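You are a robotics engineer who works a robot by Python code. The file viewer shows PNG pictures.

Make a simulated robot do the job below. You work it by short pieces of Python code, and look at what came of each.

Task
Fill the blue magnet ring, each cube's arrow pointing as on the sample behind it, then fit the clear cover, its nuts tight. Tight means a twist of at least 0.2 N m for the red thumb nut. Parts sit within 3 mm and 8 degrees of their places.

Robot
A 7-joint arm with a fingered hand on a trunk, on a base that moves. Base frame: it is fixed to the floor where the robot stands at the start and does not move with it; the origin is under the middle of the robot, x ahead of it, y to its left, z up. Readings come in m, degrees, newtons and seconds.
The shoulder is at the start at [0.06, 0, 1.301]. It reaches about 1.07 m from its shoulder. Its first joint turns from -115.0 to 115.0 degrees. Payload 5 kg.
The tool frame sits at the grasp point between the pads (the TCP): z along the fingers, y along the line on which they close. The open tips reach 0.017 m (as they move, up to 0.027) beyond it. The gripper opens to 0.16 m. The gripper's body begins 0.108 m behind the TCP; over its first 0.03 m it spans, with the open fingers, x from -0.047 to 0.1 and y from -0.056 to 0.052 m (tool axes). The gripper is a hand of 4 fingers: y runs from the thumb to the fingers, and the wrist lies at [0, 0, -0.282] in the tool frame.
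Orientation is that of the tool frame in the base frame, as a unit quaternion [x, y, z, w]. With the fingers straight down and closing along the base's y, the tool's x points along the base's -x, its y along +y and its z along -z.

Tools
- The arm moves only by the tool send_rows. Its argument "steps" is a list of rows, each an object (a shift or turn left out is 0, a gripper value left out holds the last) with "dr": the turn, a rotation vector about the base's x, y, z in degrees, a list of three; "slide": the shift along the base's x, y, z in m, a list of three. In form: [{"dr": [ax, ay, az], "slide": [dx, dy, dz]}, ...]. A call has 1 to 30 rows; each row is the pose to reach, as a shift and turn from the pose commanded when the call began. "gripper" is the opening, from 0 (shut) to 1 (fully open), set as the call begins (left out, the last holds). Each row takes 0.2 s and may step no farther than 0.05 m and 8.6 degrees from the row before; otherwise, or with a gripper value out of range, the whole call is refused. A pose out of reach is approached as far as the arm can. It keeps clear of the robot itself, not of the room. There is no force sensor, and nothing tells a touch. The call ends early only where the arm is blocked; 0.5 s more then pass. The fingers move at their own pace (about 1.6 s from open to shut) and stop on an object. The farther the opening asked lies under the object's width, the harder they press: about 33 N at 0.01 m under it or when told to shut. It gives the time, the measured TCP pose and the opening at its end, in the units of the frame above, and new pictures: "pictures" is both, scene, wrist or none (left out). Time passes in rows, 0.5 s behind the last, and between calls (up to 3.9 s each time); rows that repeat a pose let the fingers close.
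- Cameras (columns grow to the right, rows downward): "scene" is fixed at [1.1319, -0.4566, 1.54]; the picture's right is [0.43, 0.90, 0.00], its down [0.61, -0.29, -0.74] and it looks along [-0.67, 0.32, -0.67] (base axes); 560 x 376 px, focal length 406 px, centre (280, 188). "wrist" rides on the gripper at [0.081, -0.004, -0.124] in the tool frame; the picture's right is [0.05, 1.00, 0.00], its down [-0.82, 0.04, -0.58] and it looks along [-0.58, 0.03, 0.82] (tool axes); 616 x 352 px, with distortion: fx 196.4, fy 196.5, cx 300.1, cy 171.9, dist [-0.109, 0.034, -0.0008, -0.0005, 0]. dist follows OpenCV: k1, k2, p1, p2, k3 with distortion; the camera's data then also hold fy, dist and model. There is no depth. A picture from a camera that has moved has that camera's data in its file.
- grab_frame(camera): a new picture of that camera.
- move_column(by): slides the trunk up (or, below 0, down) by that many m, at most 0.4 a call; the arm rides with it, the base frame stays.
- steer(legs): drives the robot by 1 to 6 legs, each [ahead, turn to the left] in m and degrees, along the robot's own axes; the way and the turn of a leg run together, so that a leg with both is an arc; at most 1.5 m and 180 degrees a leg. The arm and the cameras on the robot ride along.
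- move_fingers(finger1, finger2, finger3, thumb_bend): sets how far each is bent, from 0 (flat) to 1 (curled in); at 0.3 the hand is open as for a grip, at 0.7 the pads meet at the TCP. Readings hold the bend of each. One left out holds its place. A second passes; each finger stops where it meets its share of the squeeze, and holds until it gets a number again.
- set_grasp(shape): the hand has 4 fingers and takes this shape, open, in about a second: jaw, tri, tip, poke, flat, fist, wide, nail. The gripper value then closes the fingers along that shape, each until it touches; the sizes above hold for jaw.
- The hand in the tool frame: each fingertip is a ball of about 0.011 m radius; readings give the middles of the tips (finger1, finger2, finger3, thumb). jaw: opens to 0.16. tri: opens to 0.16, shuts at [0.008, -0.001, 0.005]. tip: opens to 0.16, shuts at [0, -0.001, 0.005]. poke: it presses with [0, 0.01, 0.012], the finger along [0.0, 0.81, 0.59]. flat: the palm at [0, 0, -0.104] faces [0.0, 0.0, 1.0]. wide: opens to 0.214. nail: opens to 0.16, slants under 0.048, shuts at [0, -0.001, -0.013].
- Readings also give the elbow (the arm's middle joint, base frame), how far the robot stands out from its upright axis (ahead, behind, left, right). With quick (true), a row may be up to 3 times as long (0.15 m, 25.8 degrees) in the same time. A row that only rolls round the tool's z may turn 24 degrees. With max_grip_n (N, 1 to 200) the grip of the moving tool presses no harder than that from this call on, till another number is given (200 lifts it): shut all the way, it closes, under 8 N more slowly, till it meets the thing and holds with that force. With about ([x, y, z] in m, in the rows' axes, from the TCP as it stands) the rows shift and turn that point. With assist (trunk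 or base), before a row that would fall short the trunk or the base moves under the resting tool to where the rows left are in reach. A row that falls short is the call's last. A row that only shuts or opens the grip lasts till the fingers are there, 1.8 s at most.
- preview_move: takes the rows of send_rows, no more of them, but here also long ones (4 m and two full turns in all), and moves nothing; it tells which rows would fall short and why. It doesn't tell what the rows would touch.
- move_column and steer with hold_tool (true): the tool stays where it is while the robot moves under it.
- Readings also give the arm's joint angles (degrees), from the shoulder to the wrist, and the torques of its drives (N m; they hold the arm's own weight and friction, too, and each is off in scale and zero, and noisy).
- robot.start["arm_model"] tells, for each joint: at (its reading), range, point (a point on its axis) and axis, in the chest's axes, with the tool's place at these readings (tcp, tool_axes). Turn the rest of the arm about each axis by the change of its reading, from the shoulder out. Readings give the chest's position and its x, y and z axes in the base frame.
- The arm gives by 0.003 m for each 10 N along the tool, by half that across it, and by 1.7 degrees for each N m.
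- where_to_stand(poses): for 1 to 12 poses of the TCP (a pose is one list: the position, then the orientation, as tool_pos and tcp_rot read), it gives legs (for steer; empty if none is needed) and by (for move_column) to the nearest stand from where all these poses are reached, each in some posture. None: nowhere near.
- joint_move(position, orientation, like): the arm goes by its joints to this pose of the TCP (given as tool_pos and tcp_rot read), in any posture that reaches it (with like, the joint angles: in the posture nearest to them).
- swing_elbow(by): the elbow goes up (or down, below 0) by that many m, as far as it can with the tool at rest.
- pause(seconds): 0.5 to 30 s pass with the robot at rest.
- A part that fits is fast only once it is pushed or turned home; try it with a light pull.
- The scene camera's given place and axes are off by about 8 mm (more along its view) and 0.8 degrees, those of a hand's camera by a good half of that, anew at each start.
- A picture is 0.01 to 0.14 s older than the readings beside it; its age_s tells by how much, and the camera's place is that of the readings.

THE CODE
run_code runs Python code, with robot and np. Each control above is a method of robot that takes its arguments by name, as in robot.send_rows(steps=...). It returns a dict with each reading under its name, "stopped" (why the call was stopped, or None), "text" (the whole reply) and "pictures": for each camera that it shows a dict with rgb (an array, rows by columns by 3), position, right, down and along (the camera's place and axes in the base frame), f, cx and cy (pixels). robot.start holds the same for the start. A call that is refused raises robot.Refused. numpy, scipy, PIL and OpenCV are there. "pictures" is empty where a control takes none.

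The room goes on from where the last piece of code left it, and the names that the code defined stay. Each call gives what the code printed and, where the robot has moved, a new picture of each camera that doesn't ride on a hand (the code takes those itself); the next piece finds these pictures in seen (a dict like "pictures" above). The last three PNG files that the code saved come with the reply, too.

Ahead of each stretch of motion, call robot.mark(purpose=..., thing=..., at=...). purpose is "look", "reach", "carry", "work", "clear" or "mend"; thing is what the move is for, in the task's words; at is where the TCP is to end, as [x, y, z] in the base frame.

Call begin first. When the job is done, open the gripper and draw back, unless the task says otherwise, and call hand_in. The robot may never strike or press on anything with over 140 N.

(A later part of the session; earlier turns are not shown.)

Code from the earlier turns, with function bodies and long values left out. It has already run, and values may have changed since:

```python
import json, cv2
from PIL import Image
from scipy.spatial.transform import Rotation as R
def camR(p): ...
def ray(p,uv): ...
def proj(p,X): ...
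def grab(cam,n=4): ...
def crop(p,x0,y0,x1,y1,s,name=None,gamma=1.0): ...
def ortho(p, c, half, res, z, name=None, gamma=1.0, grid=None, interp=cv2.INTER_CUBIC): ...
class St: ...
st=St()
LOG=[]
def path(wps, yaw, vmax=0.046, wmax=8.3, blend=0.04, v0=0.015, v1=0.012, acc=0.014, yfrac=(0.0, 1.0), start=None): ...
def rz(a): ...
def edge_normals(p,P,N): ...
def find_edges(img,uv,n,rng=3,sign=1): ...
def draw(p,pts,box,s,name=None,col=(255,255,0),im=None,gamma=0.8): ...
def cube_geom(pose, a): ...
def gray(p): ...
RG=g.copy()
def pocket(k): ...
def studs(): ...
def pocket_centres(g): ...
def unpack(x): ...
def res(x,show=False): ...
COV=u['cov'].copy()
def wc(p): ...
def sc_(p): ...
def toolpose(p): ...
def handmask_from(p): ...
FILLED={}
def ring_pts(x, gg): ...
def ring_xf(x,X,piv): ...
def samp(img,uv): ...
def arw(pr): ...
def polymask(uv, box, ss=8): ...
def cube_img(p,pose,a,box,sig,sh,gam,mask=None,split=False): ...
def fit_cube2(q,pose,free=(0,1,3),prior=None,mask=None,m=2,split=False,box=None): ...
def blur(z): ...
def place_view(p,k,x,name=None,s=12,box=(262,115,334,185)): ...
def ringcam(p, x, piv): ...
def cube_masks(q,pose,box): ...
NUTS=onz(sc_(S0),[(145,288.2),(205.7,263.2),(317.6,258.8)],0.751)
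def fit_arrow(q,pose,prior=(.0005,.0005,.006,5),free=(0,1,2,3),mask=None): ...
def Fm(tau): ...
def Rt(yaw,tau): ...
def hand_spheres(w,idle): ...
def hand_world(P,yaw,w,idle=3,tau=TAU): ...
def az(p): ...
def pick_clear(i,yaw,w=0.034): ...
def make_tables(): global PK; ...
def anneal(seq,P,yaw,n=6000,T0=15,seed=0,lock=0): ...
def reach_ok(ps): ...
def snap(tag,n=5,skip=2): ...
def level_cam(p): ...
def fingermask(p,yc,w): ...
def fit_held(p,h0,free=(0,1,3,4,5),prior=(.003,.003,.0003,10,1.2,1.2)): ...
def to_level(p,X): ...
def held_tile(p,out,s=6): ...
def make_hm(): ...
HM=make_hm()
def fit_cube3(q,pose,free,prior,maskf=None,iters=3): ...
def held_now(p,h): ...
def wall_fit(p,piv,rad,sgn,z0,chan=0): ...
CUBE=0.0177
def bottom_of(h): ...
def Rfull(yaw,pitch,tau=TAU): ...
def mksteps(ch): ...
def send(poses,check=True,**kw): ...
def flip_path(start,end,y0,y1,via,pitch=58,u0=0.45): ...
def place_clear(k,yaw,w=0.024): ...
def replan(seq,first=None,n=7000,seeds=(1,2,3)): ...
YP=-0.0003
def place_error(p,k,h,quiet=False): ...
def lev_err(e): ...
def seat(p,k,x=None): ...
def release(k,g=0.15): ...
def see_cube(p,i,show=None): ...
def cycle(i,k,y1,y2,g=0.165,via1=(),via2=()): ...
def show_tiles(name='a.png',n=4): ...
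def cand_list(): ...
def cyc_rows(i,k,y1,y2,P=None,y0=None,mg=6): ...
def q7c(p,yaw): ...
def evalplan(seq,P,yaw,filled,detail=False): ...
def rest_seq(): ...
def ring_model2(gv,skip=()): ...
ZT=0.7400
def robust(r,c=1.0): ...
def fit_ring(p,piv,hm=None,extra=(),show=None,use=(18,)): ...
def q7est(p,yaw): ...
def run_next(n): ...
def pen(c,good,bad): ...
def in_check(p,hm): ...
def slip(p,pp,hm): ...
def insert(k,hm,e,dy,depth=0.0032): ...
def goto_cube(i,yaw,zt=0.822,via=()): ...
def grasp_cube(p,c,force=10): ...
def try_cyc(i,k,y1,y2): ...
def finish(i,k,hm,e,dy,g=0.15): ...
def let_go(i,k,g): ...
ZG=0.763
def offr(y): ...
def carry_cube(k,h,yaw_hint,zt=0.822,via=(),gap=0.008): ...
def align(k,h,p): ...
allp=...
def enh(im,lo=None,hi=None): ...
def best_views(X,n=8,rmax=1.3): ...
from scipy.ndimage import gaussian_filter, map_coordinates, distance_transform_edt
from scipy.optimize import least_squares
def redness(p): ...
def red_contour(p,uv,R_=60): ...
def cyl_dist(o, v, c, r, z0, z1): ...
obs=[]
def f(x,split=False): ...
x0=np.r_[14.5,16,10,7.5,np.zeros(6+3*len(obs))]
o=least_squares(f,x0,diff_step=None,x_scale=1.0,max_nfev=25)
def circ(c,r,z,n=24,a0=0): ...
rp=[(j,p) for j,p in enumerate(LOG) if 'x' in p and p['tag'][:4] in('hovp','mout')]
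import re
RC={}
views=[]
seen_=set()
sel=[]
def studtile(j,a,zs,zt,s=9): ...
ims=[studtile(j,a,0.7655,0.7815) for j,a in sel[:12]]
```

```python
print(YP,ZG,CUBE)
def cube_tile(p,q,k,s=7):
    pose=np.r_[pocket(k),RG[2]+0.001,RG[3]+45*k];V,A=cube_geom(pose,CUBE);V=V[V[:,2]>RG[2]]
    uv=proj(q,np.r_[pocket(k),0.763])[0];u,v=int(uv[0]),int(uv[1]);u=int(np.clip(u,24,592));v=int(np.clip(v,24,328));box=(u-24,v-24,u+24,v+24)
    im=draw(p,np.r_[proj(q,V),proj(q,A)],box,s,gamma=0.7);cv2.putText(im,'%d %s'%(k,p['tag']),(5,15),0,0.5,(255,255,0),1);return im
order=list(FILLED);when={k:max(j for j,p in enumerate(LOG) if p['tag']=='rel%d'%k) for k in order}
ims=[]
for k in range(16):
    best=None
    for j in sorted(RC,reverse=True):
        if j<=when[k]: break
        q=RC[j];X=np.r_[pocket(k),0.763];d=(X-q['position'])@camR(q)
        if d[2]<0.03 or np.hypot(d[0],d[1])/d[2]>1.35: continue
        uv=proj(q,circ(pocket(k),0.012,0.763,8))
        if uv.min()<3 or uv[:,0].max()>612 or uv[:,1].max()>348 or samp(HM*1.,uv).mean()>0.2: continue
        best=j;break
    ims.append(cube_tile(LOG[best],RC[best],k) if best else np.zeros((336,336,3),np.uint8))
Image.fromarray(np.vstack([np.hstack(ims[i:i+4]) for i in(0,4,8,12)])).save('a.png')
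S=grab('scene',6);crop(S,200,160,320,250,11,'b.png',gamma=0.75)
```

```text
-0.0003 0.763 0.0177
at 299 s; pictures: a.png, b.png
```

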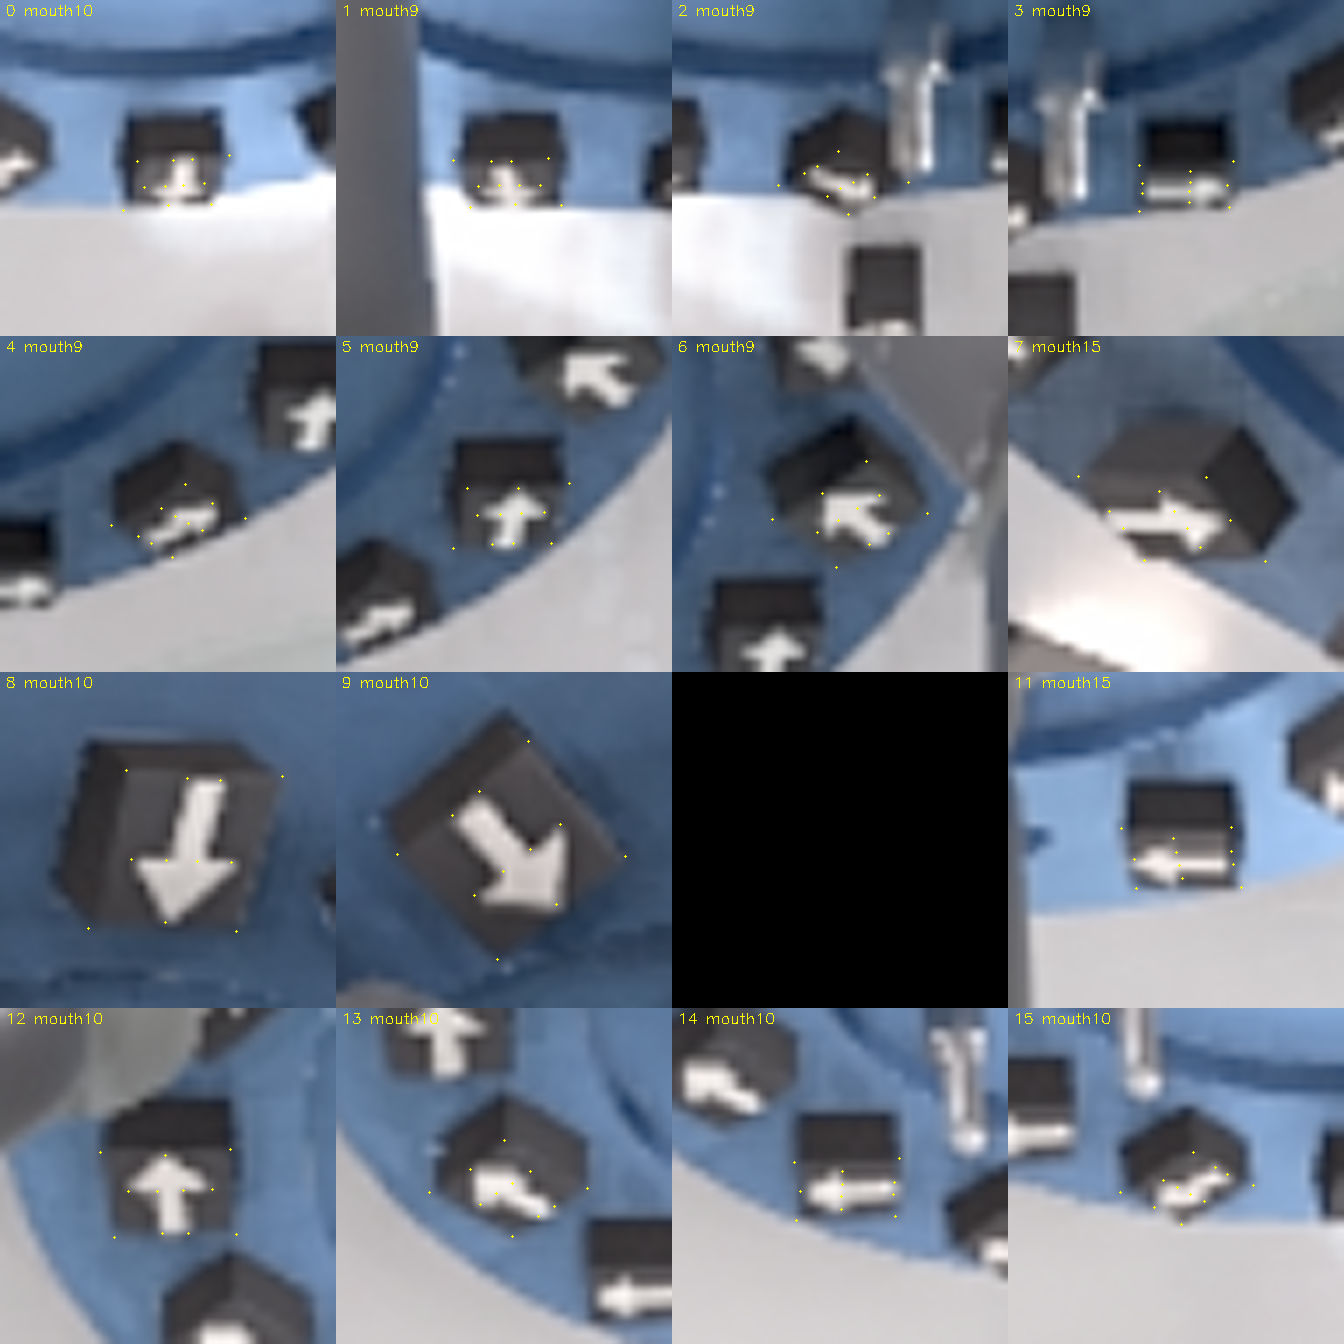

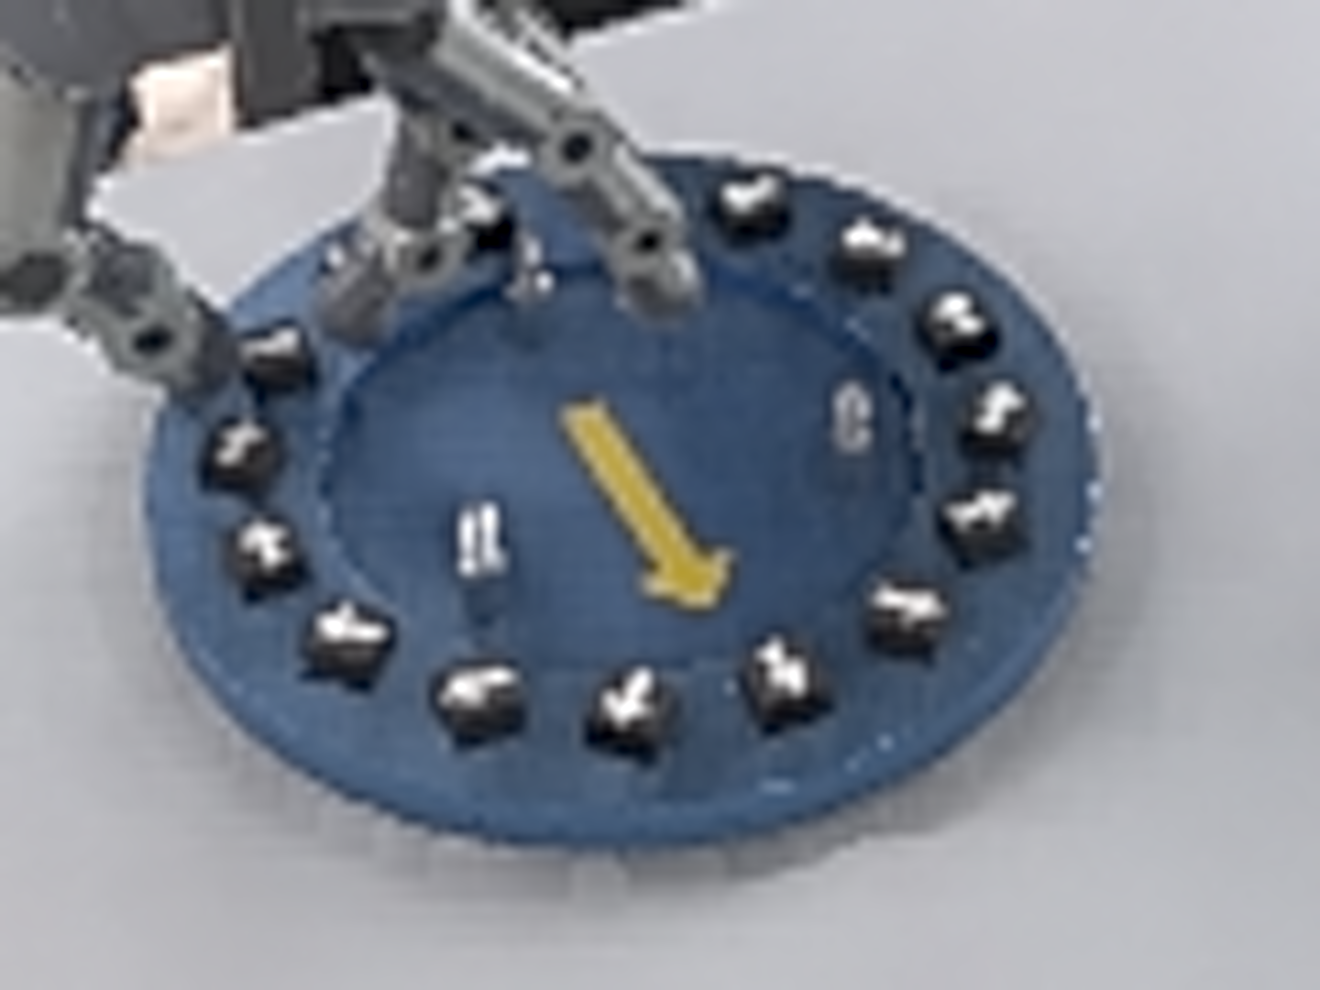

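```python
vs=[]
for j,p in allp:
    q=wc(p);X=np.r_[COV[:2],0.785];d=(X-q['position'])@camR(q)
    if d[2]<0.03 or np.hypot(d[0],d[1])/d[2]>1.6: continue
    uv=proj(q,np.r_[circ(COV[:2],0.02,0.788,8),circ(COV[:2],0.02,0.743,8)])
    if uv.min()<3 or uv[:,0].max()>612 or uv[:,1].max()>348 or samp(HM*1.,uv).mean()>0.1: continue
    vs.append((np.linalg.norm(d),j,p))
vs.sort(key=lambda t:t[0]);sel=[];pos=[]
for d,j,p in vs:
    if any(np.linalg.norm(p['position']-x)<0.02 for x in pos): continue
    pos.append(p['position']);sel.append((j,p))
print([j for j,p in sel])
def knobtile(j,p,c,ro,ri,zt,zb,s=5):
    q=wc(p);uv=proj(q,np.r_[c,0.768])[0];u,v=int(uv[0]),int(uv[1]);u=int(np.clip(u,42,574));v=int(np.clip(v,42,310));box=(u-42,v-42,u+42,v+42)
    im=draw(p,proj(q,np.r_[circ(c,ro,zt),circ(c,ri,zt)]),box,s,col=(255,0,0),gamma=1);im=draw(p,proj(q,circ(c,ro,zb)),box,s,im=im,col=(0,0,255));cv2.putText(im,str(j),(5,15),0,0.5,(255,255,0),1);return im
ims=[knobtile(j,p,COV[:2],0.0175,0.0135,0.785,0.743) for j,p in sel[:12]]
while len(ims)<12: ims.append(0*ims[0])
Image.fromarray(np.vstack([np.hstack(ims[i:i+4]) for i in(0,4,8)])).save('a.png')
```

```text
[58, 104, 17, 21]
at 299 s; pictures: a.png
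```

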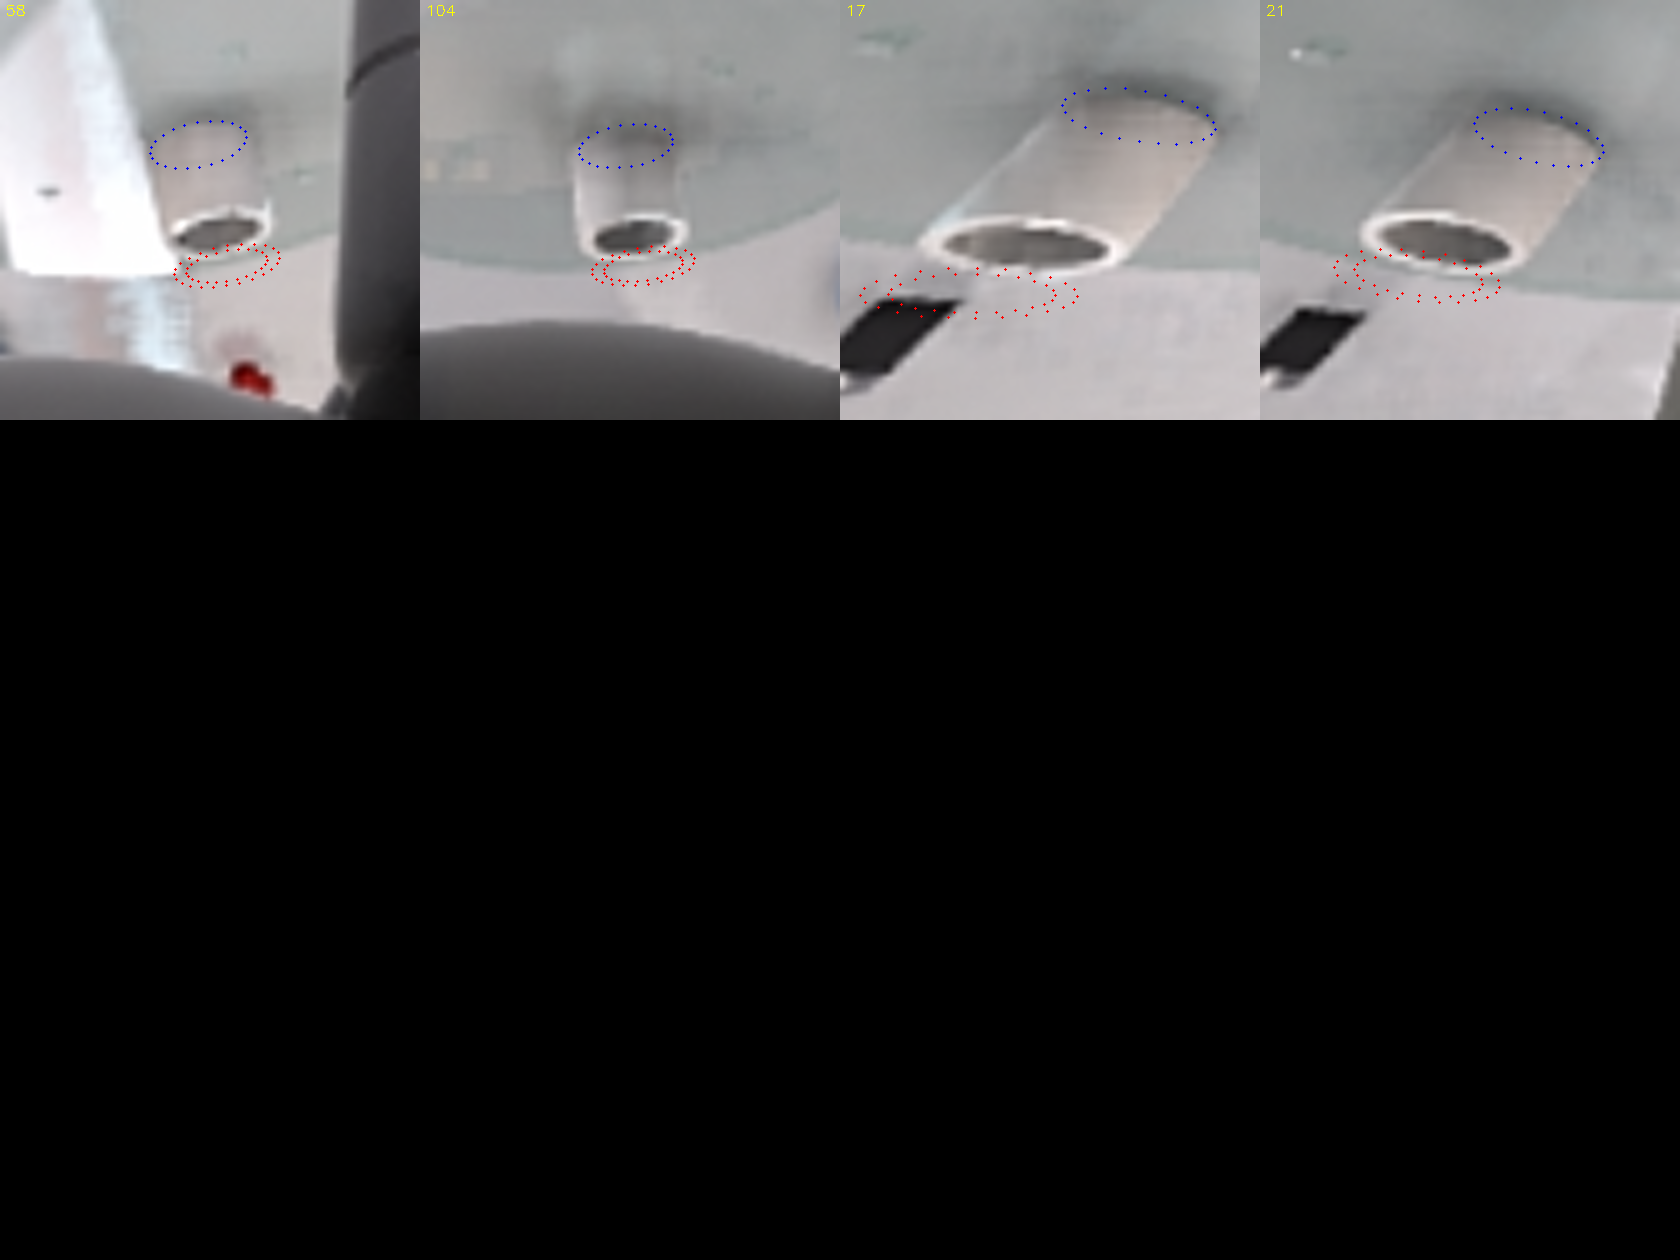

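```python
kv=[(j,LOG[j]) for j in (58,104,17,21,35,26,27,137,133)]
def knob_edges(p,q,c,r,z,sign,rng):
    t=np.radians(np.arange(0,360,8.));N=np.c_[np.cos(t),np.sin(t),0*t];P=np.c_[c+N[:,:2]*r,np.full(len(t),z)]
    uv,n=edge_normals(q,P,N);e,w=find_edges(p['rgb'][...,0],uv,n,rng,sign);ok=(w>8)&(samp(HM*1.,e)<.01)
    return N[ok],e[ok],n[ok]
x=np.r_[COV[:2]*1e3,775,13.7,18,np.zeros(3*len(kv))]
for it in range(4):
    E=[]
    for m,(j,p) in enumerate(kv):
        q=dict(wc(p));q['position']=q['position']+x[5+3*m:8+3*m]*1e-3
        E.append((knob_edges(p,q,x[:2]*1e-3,x[3]*1e-3,x[2]*1e-3,1,[3,2,1.5,1.2][it]),knob_edges(p,q,x[:2]*1e-3,x[4]*1e-3,x[2]*1e-3,-1,[2,2,1.5,1.2][it])))
    def f(y):
        out=[]
        for m,(j,p) in enumerate(kv):
            q=dict(wc(p));q['position']=q['position']+y[5+3*m:8+3*m]*1e-3
            for (N,e,n),r in zip(E[m],y[3:5]):
                P=np.c_[y[:2]+N[:,:2]*r,np.full(len(N),y[2])]*1e-3
                if len(N): out.append(robust(np.sum((proj(q,P)-e)*n,1)/0.4))
        return np.r_[np.concatenate(out),y[5:]/0.5]
    o=least_squares(f,x);x=o.x;print(x[:5],np.std(o.fun))
KN=x[:5]*1e-3
ims=[knobtile(j,p,KN[:2],KN[4],KN[3],KN[2],0.744) for j,p in kv[:8]]
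Image.fromarray(np.vstack([np.hstack(ims[i:i+4]) for i in(0,4)])).save('a.png')
```

```text
[457.7624 126.4042 775.4332  14.5389  18.856 ] 0.7451864173337952
[457.7473 126.349  775.4136  14.6487  18.9649] 0.7065876930191389
[457.738  126.3356 775.4219  14.6485  18.9613] 0.6909619778170054
[457.7341 126.3405 775.4219  14.6487  18.9625] 0.6943326267043021
at 299 s; pictures: a.png
```

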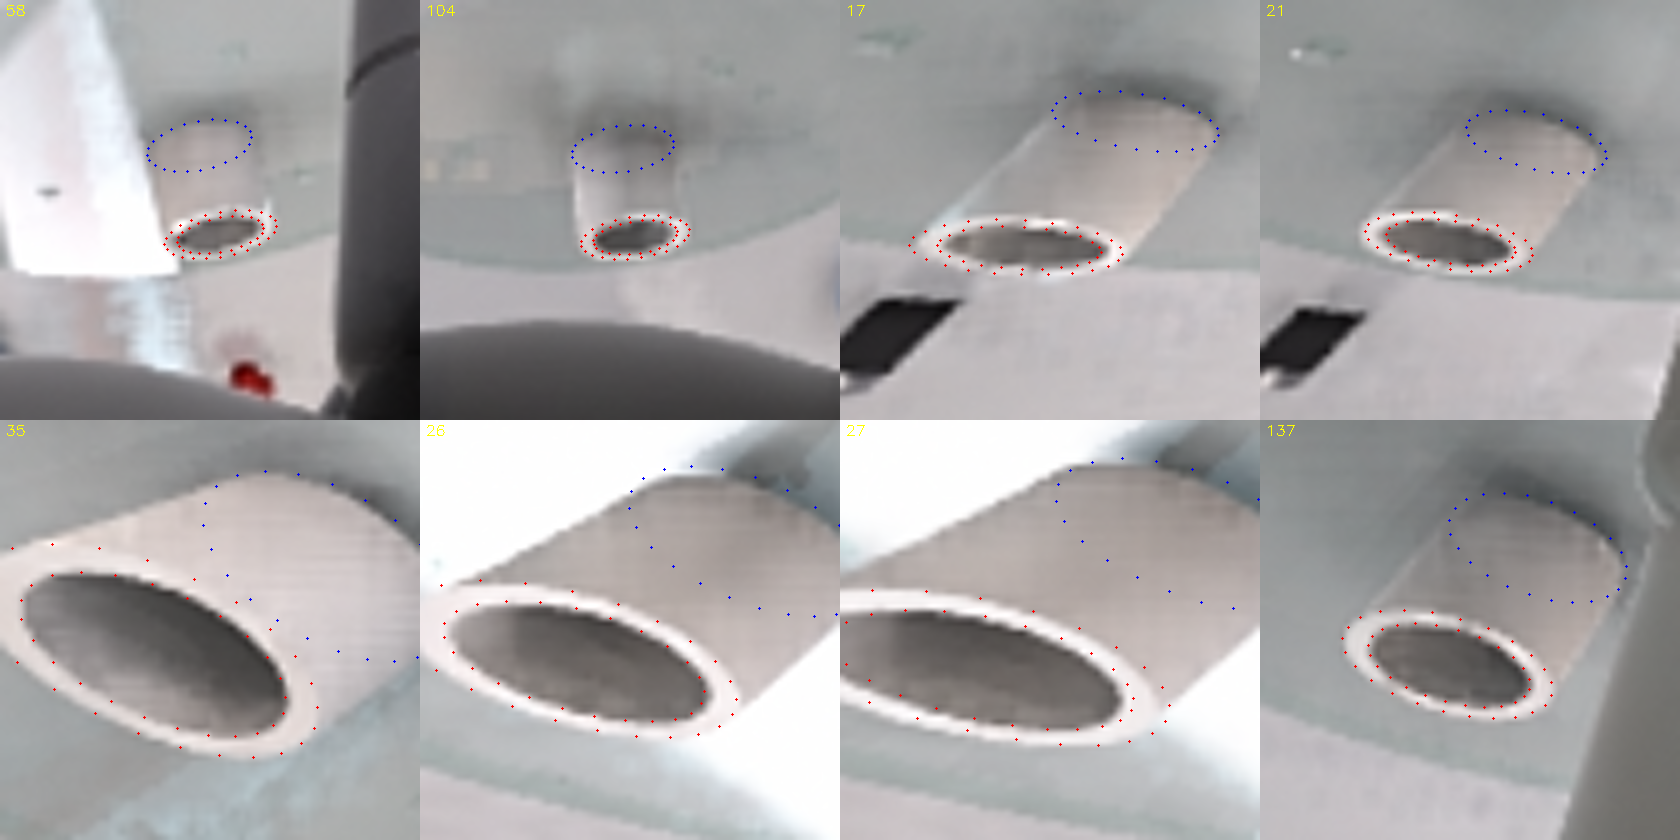

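```python
ZK=0.7712
hp=np.r_[KN[:2]+[0.0012,0.001],0.803]
robot.mark(purpose='reach',thing='clear cover (its knob)',at=[float(hp[0]),float(hp[1]),ZK])
ps=path([np.r_[st.P[:2],0.822],np.r_[hp[:2],0.822],hp],347.,blend=0.027,yfrac=(0.12,0.9),v0=0.008,v1=0.008,acc=0.011)
r=send(ps);print(r['time'],r['joint angles']);pc0=snap('hovcov',8,3)
crop(pc0,100,0,520,300,3.5,'a.png')
im=ortho(wc(pc0),KN[:2],0.125,0.00025,0.7445);Image.fromarray(enh(im)).save('b.png')
```

```text
302.0 [-10.0, 55.1, 5.5, 120.5, -21.3, 3.5, -44.4]
at 302 s; pictures: scene, a.png, b.png
```

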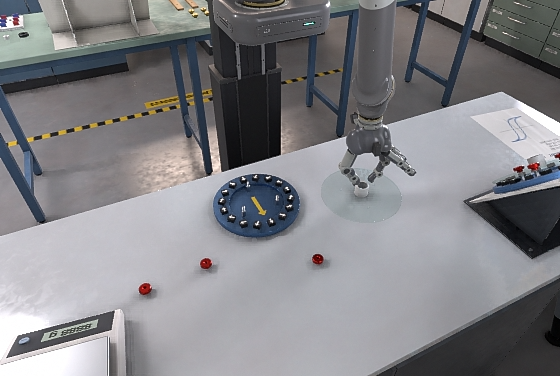

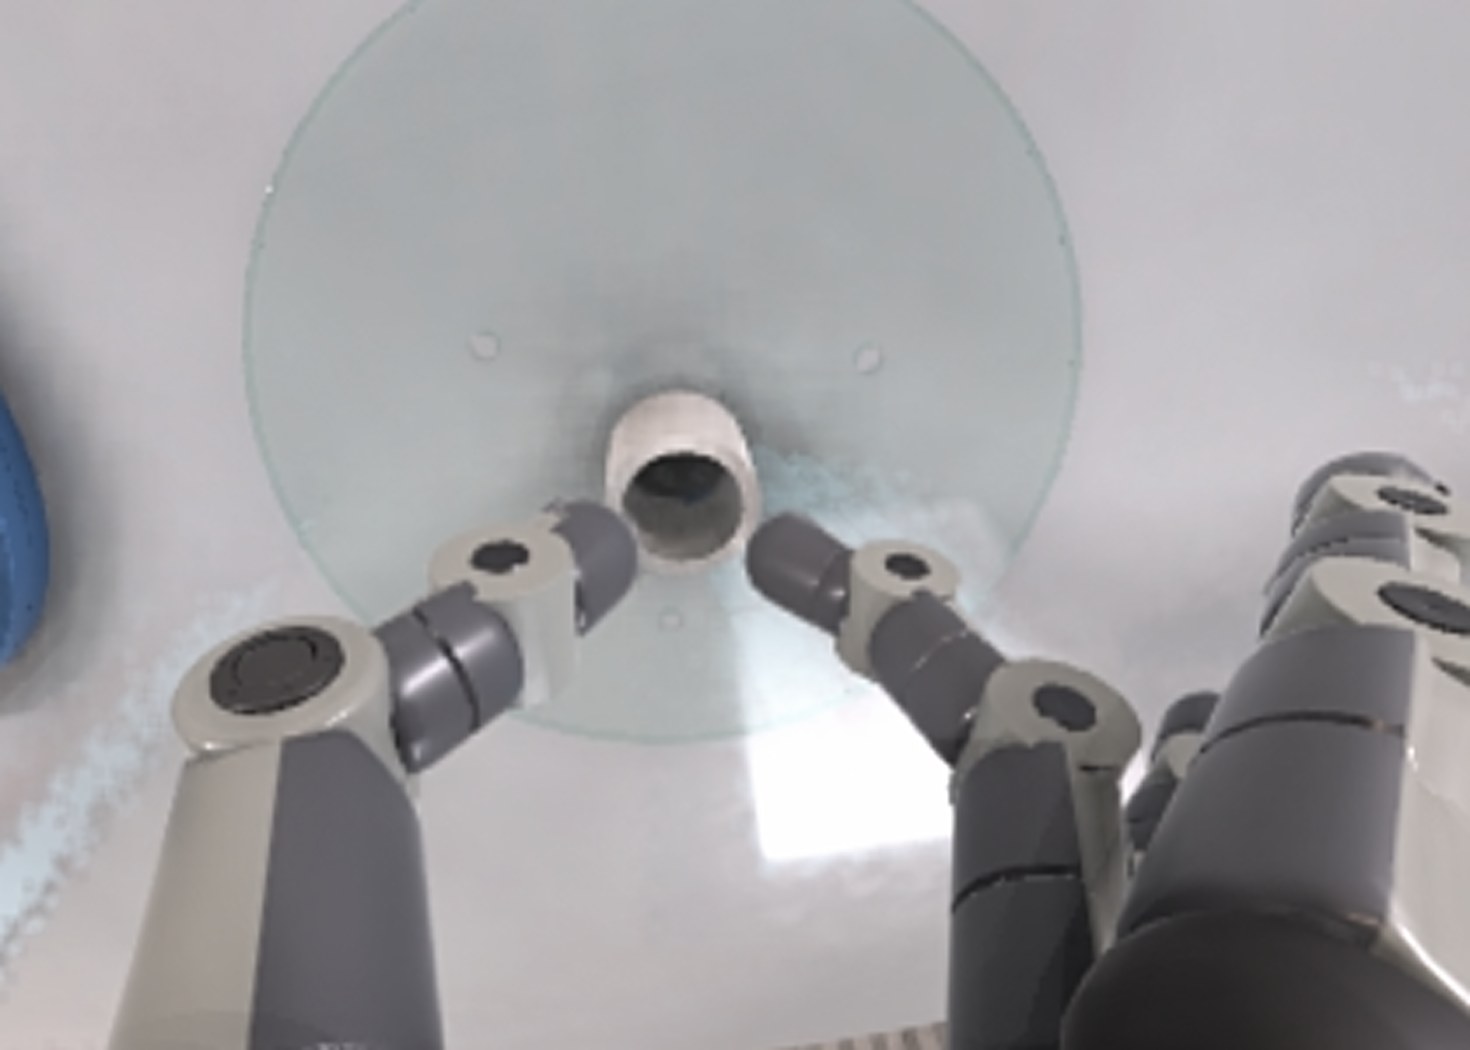

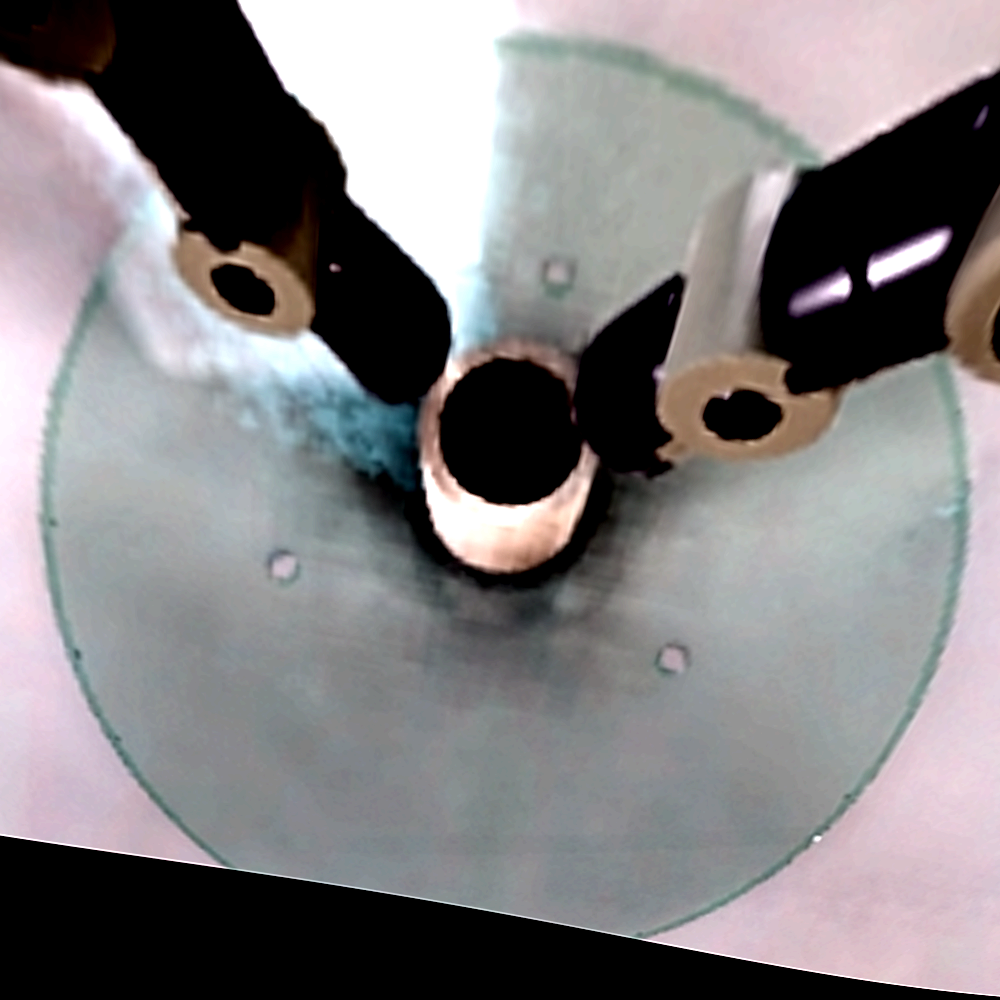

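```python
TC=0.004;RH=0.0585;HK=KN[2]-ZT;RCV=0.1166
def cov_xf(pose,P):
    # pose: centre of the underside xyz, yaw of first hole, tilt x, tilt y (deg)
    M=R.from_rotvec([pose[4],pose[5],0],degrees=True).as_matrix()@R.from_euler('z',pose[3],degrees=True).as_matrix()
    return np.atleast_2d(P)@M.T+np.array(pose[:3])
HOL=np.array([[RH*np.cos(t),RH*np.sin(t),TC/2] for t in np.radians([0,120,240])])
def hole_px(p,q,pose,a,rng=3,chan=None):
    I=p['rgb'];C=(I[...,0]*1.0-0.5*I[...,1]-0.2*I[...,2]) if chan is None else chan
    ring=lambda r,z:proj(q,cov_xf(pose,HOL[a]*[1,1,0]+circ((0,0),r,z,24)))
    c=proj(q,cov_xf(pose,HOL[a]))[0];inn=np.r_[ring(0.0022,TC/2),ring(0.0029,TC/2)];out=np.r_[ring(0.0043,TC/2),ring(0.005,TC/2)]
    g=np.arange(-rng,rng+.01,0.1);best=None;S_=np.zeros((len(g),len(g)))
    D=np.stack(np.meshgrid(g,g,indexing='ij'),-1).reshape(-1,2);u0,v0=(c-16).astype(int);sub=C[v0:v0+33,u0:u0+33]
    sm=lambda X:map_coordinates(sub,[(X[None,:,1]+D[:,1:2])-v0,(X[None,:,0]+D[:,0:1])-u0],order=3,mode='nearest').mean(1)
    s=sm(inn)-sm(out);i=s.argmax();return c+D[i],s[i]
def cover_obs(p,q,pose,mask,rng=2):
    t=np.radians(np.arange(0,360,3.));N=np.c_[np.cos(t),np.sin(t),0*t];I=p['rgb'];out=[]
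    for r,z,sg,img,thr,step in ((RCV,TC,1,I[...,0],3,1),(KN[3],HK,1,I[...,0],15,3)):
        L=N[::step]*r+[0,0,z];P=cov_xf(pose,L);Nw=cov_xf([0,0,0,*pose[3:]],N[::step])
        uv,n=edge_normals(q,P,Nw);e,w=find_edges(img,uv,n,rng,sg);ok=(w>thr)&(samp(mask*1.,e)<.01)&(samp(I[...,0],e)<235)
        out.append((L[ok],e[ok],n[ok]))
    return out
def fit_cover(p,pose,mask,free=(0,1,3),sig=(5,5,5,5,3,3),holes=(0,1,2),q=None,wr=1.,chan=None):
    q=wc(p) if q is None else q;pose=np.array(pose,float);p0=pose.copy();sc=np.array([1e-3,1e-3,1e-3,1,1,1]);free=list(free)
    for it in range(3):
        H=[(a,*hole_px(p,q,pose,a,[4,2,1.5][it],chan)) for a in holes];O=cover_obs(p,q,pose,mask,[3,1.5,1.2][it])
        def f(y):
            ps=p0.copy();ps[free]+=y[:len(free)]*sc[free];rr=[(proj(q,cov_xf(ps,HOL[a]))[0]-c)/0.15 for a,c,s in H]
            for (L,e,n),w,dr in zip(O,(0.5*wr,0.7),y[-2:]):
                L2=L.copy();L2[:,:2]*=1+dr*1e-3/np.linalg.norm(L[:,:2],axis=1,keepdims=True)
                rr.append(robust(np.sum((proj(q,cov_xf(ps,L2))-e)*n,1)/0.4)*w)
            return np.r_[np.concatenate(rr),y[:len(free)]/np.array(sig)[free],y[-2:]/0.4]
        o=least_squares(f,np.r_[(pose-p0)[free]/sc[free],0,0]);pose=p0.copy();pose[free]+=o.x[:len(free)]*sc[free]
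    print('  cover',np.round(pose/sc,2),'holes',[(a,np.round(c-proj(q,cov_xf(pose,HOL[a]))[0],2),round(float(s),1)) for a,c,s in H],'n',[len(x[0]) for x in O],'dr',np.round(o.x[-2:],2),'sd',np.round(np.sqrt(np.diag(np.linalg.inv(o.jac.T@o.jac)))[:len(free)],2))
    return pose
def show_cover(p,pose,name,q=None,box=(150,0,440,230),s=5):
    q=wc(p) if q is None else q
    P=np.r_[circ((0,0),RCV,TC,90),circ((0,0),KN[3],HK,24),np.concatenate([HOL[a]*[1,1,0]+circ((0,0),0.004,TC,12) for a in range(3)])]
    return draw(p,proj(q,cov_xf(pose,P)),box,s,name,col=(255,0,0),gamma=1)
mk=cv2.dilate(((gray(pc0)<135)&(np.arange(352)[:,None]>138)&(np.abs(np.arange(616)[None,:]-296)>14)).astype(np.uint8),np.ones((7,7),np.uint8))
cp=fit_cover(pc0,[KN[0],KN[1]-0.001,ZT,-13.5,0,0],mk)
cp2=fit_cover(pc0,cp,mk,free=(0,1,2,3,4,5))
show_cover(pc0,cp,'a.png');print(toolpose(pc0)[:2],st.P)
```

```text
  cover [458.84 125.07 740.   -13.27   0.     0.  ] holes [(0, array([0.01, 0.7 ]), 2.2), (1, array([ 0.09, -0.02]), 4.1), (2, array([-0.41, -0.19]), 4.2)] n [71, 21] dr [-0.19  0.27] sd [0.07 0.07 0.09]
  cover [458.5  125.03 740.91 -13.24   0.15  -0.42] holes [(0, array([-0.06,  0.3 ]), 2.2), (1, array([-0.09,  0.06]), 3.9), (2, array([-0.12,  0.02]), 4.1)] n [63, 22] dr [-0.57  0.15] sd [0.12 0.08 0.25 0.09 0.15 0.14]
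(array([0.4581, 0.126 , 0.8032]), np.float64(347.00996636518704)) [0.4589 0.1273 0.803 ]
at 302 s; pictures: a.png
```

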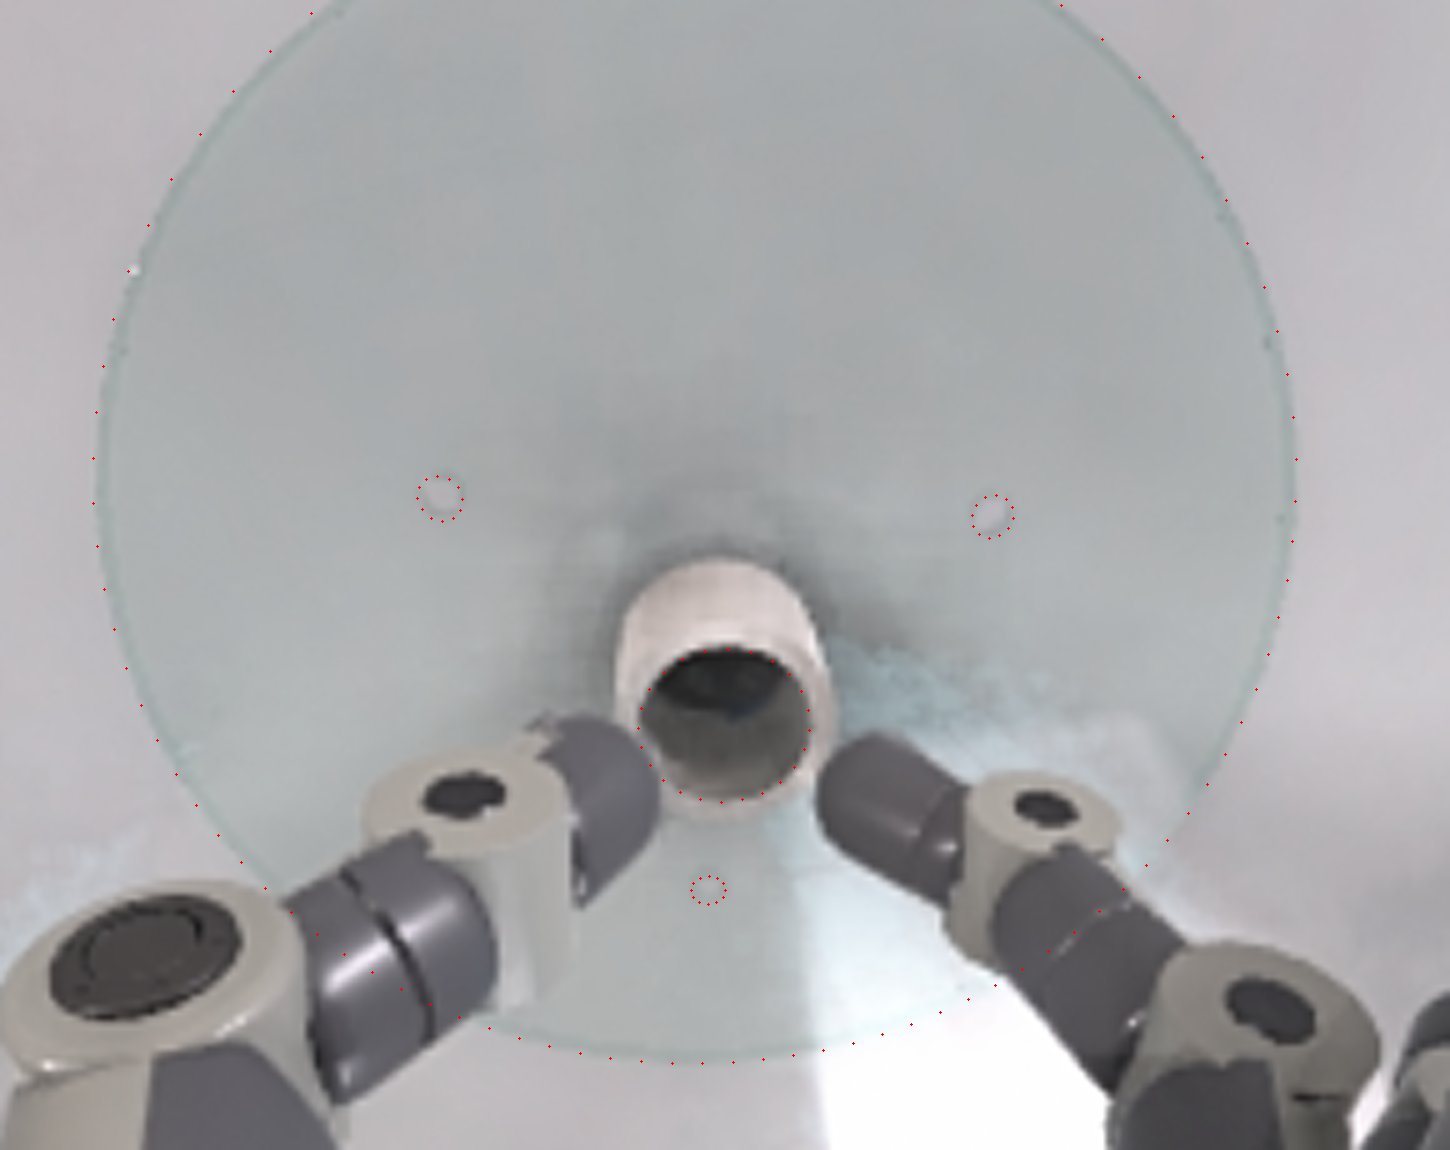

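```python
cmd=np.array([0.4594,0.1265,ZK]);z0=st.P[2]
ps=[(np.r_[st.P[:2]+(cmd[:2]-st.P[:2])*min(1,f*3),z0+(ZK-z0)*f],347.) for f in(0.04,0.2,0.5,0.8,0.96,1.0)]
r=send(ps,gripper=0.33);print(r['width'],r['tool_pos'],r['fingertips'],r['joint torques']);tq_free=r['joint torques']
pc1=snap('precov',5,2);crop(pc1,150,0,440,230,5,'a.png')
```

```text
0.0515 [0.46, 0.1263, 0.7716] [[0.0297, 0.1252, -0.0149], [-0.0009, 0.0371, 0.007], [-0.03, 0.125, -0.0149], [-0.0003, -0.0382, 0.004]] [0.79, -29.6, 1.04, -2.3, 0.23, -0.29, 0.09]
at 304 s; pictures: scene, a.png
```

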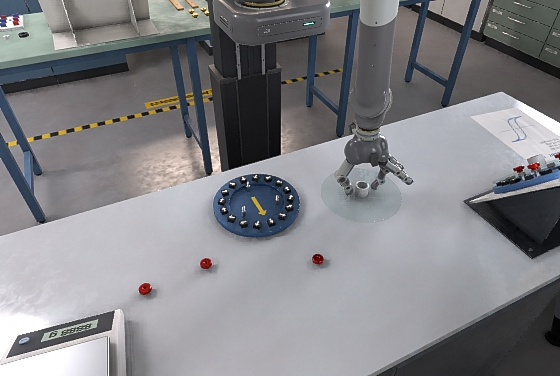

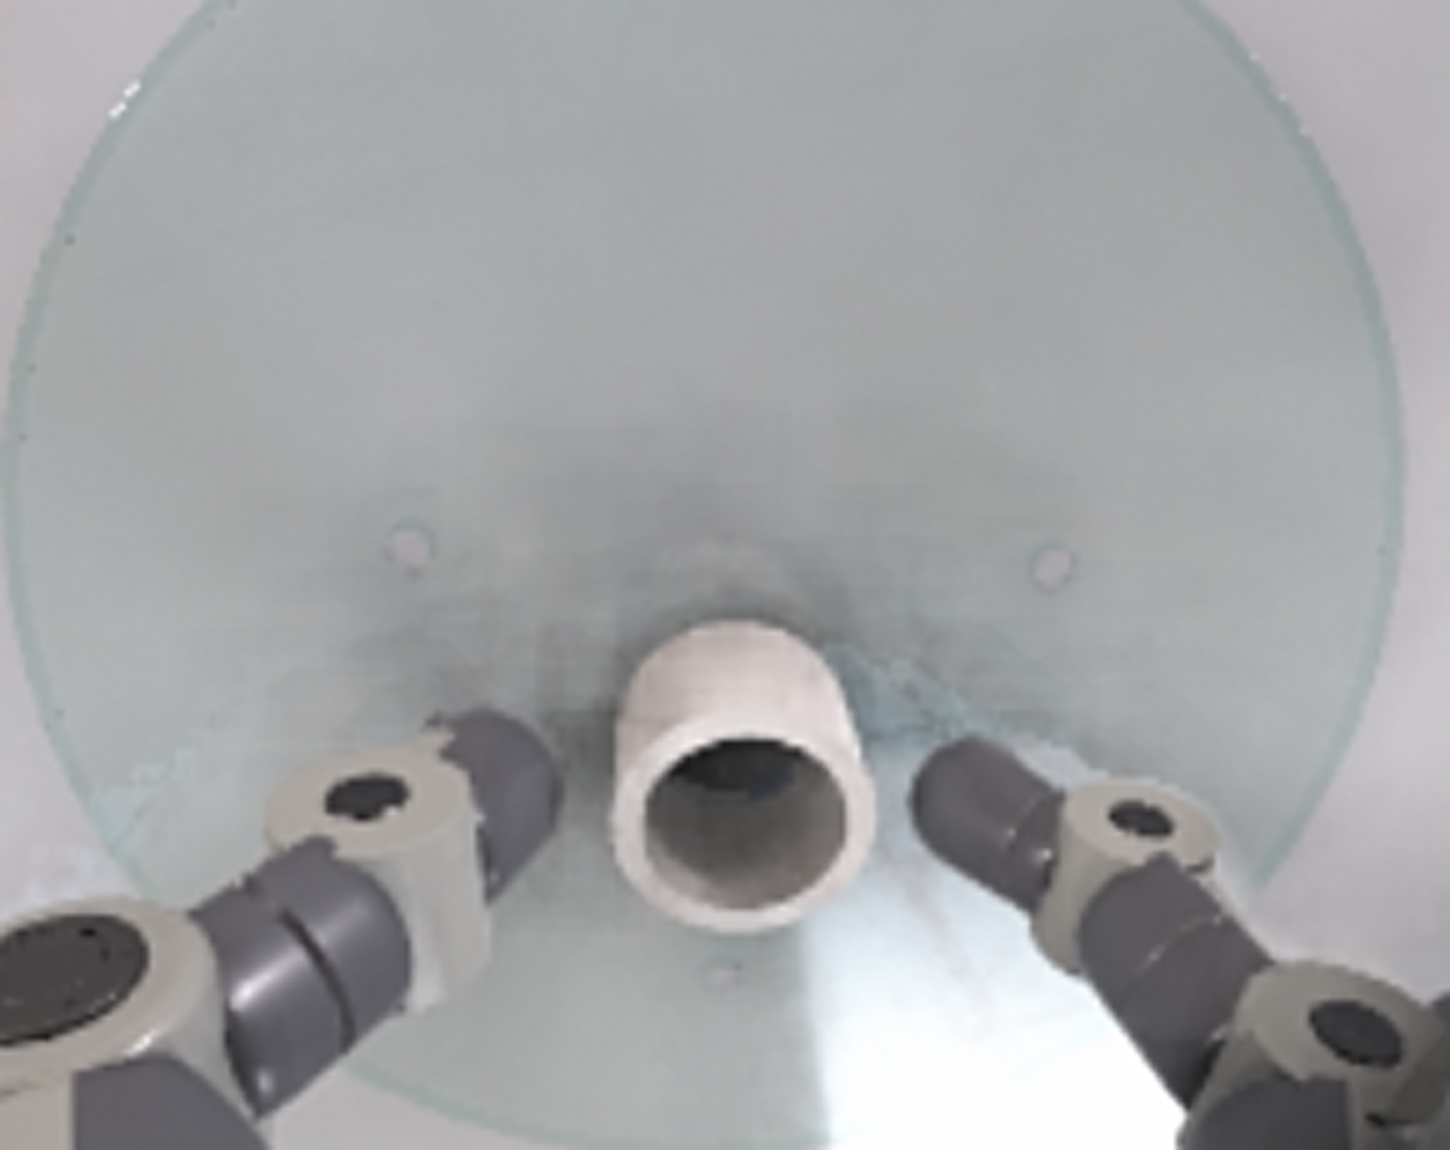

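```python
def handmask(p):
    I=p['rgb'];G=gray(p);m=((G<140)&(np.arange(352)[:,None]>138)&(np.abs(np.arange(616)[None,:]-298)>24)).astype(np.uint8)
    return cv2.dilate(m,np.ones((9,9),np.uint8))
c1=fit_cover(pc1,cp,handmask(pc1));print(toolpose(pc1)[:2])
P,y,M=toolpose(pc1);print('knob rel tcp (level frame, mm)',rz(-y)@(c1[:2]-P[:2])*1e3)
if np.linalg.norm(c1[:2]-P[:2])<0.002:
    r=send([(st.P,st.yaw)],check=False,gripper=0.12,max_grip_n=16);st.g=0.12;print(r['width'],r['fingertips'],r['bend'],r['joint torques'])
    pc2=snap('gripcov',8,3);c2=fit_cover(pc2,c1,handmask(pc2));c2b=fit_cover(pc2,c2,handmask(pc2),free=range(6));print(toolpose(pc2)[:2])
    show_cover(pc2,c2,'a.png',box=(130,0,460,250),s=4.5)
```

```text
cover [459.43 126.08 740.   -13.01   0.     0.  ] holes [(0, array([0.32, 0.18]), 2.6), (1, array([-0.28,  0.36]), 3.4), (2, array([ 0.01, -0.03]), 4.3)] n [25, 33] dr [-0.73 -0.16] sd [0.07 0.06 0.08]
(array([0.4592, 0.1254, 0.7699]), np.float64(347.03959334846945))
knob rel tcp (level frame, mm) [0.1163 0.6821]
0.0304 [[0.0302, 0.1119, -0.0047], [-0.0005, 0.0251, 0.0053], [-0.0306, 0.112, -0.0046], [-0.0005, -0.0279, 0.0041]] [0.13, 0.63, 0.12, 0.62] [1.99, -30.55, 0.86, -2.49, 0.19, -0.26, 0.01]
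  cover [459.65 125.38 740.   -13.99   0.     0.  ] holes [(0, array([-0.2 ,  0.25]), 2.0), (1, array([-0.27, -0.18]), 3.2), (2, array([0.4 , 0.11]), 4.7)] n [21, 17] dr [-0.75 -0.04] sd [0.08 0.07 0.08]
  cover [459.89 125.42 739.01 -13.94  -0.09  -0.82] holes [(0, array([-0.25,  0.25]), 2.0), (1, array([0.22, 0.15]), 3.3), (2, array([-0.11,  0.38]), 4.8)] n [58, 36] dr [-0.16  0.13] sd [0.1  0.06 0.18 0.08 0.1  0.14]
(array([0.459 , 0.1257, 0.7695]), np.float64(347.06824583178434))
at 305 s; pictures: scene, a.png
```

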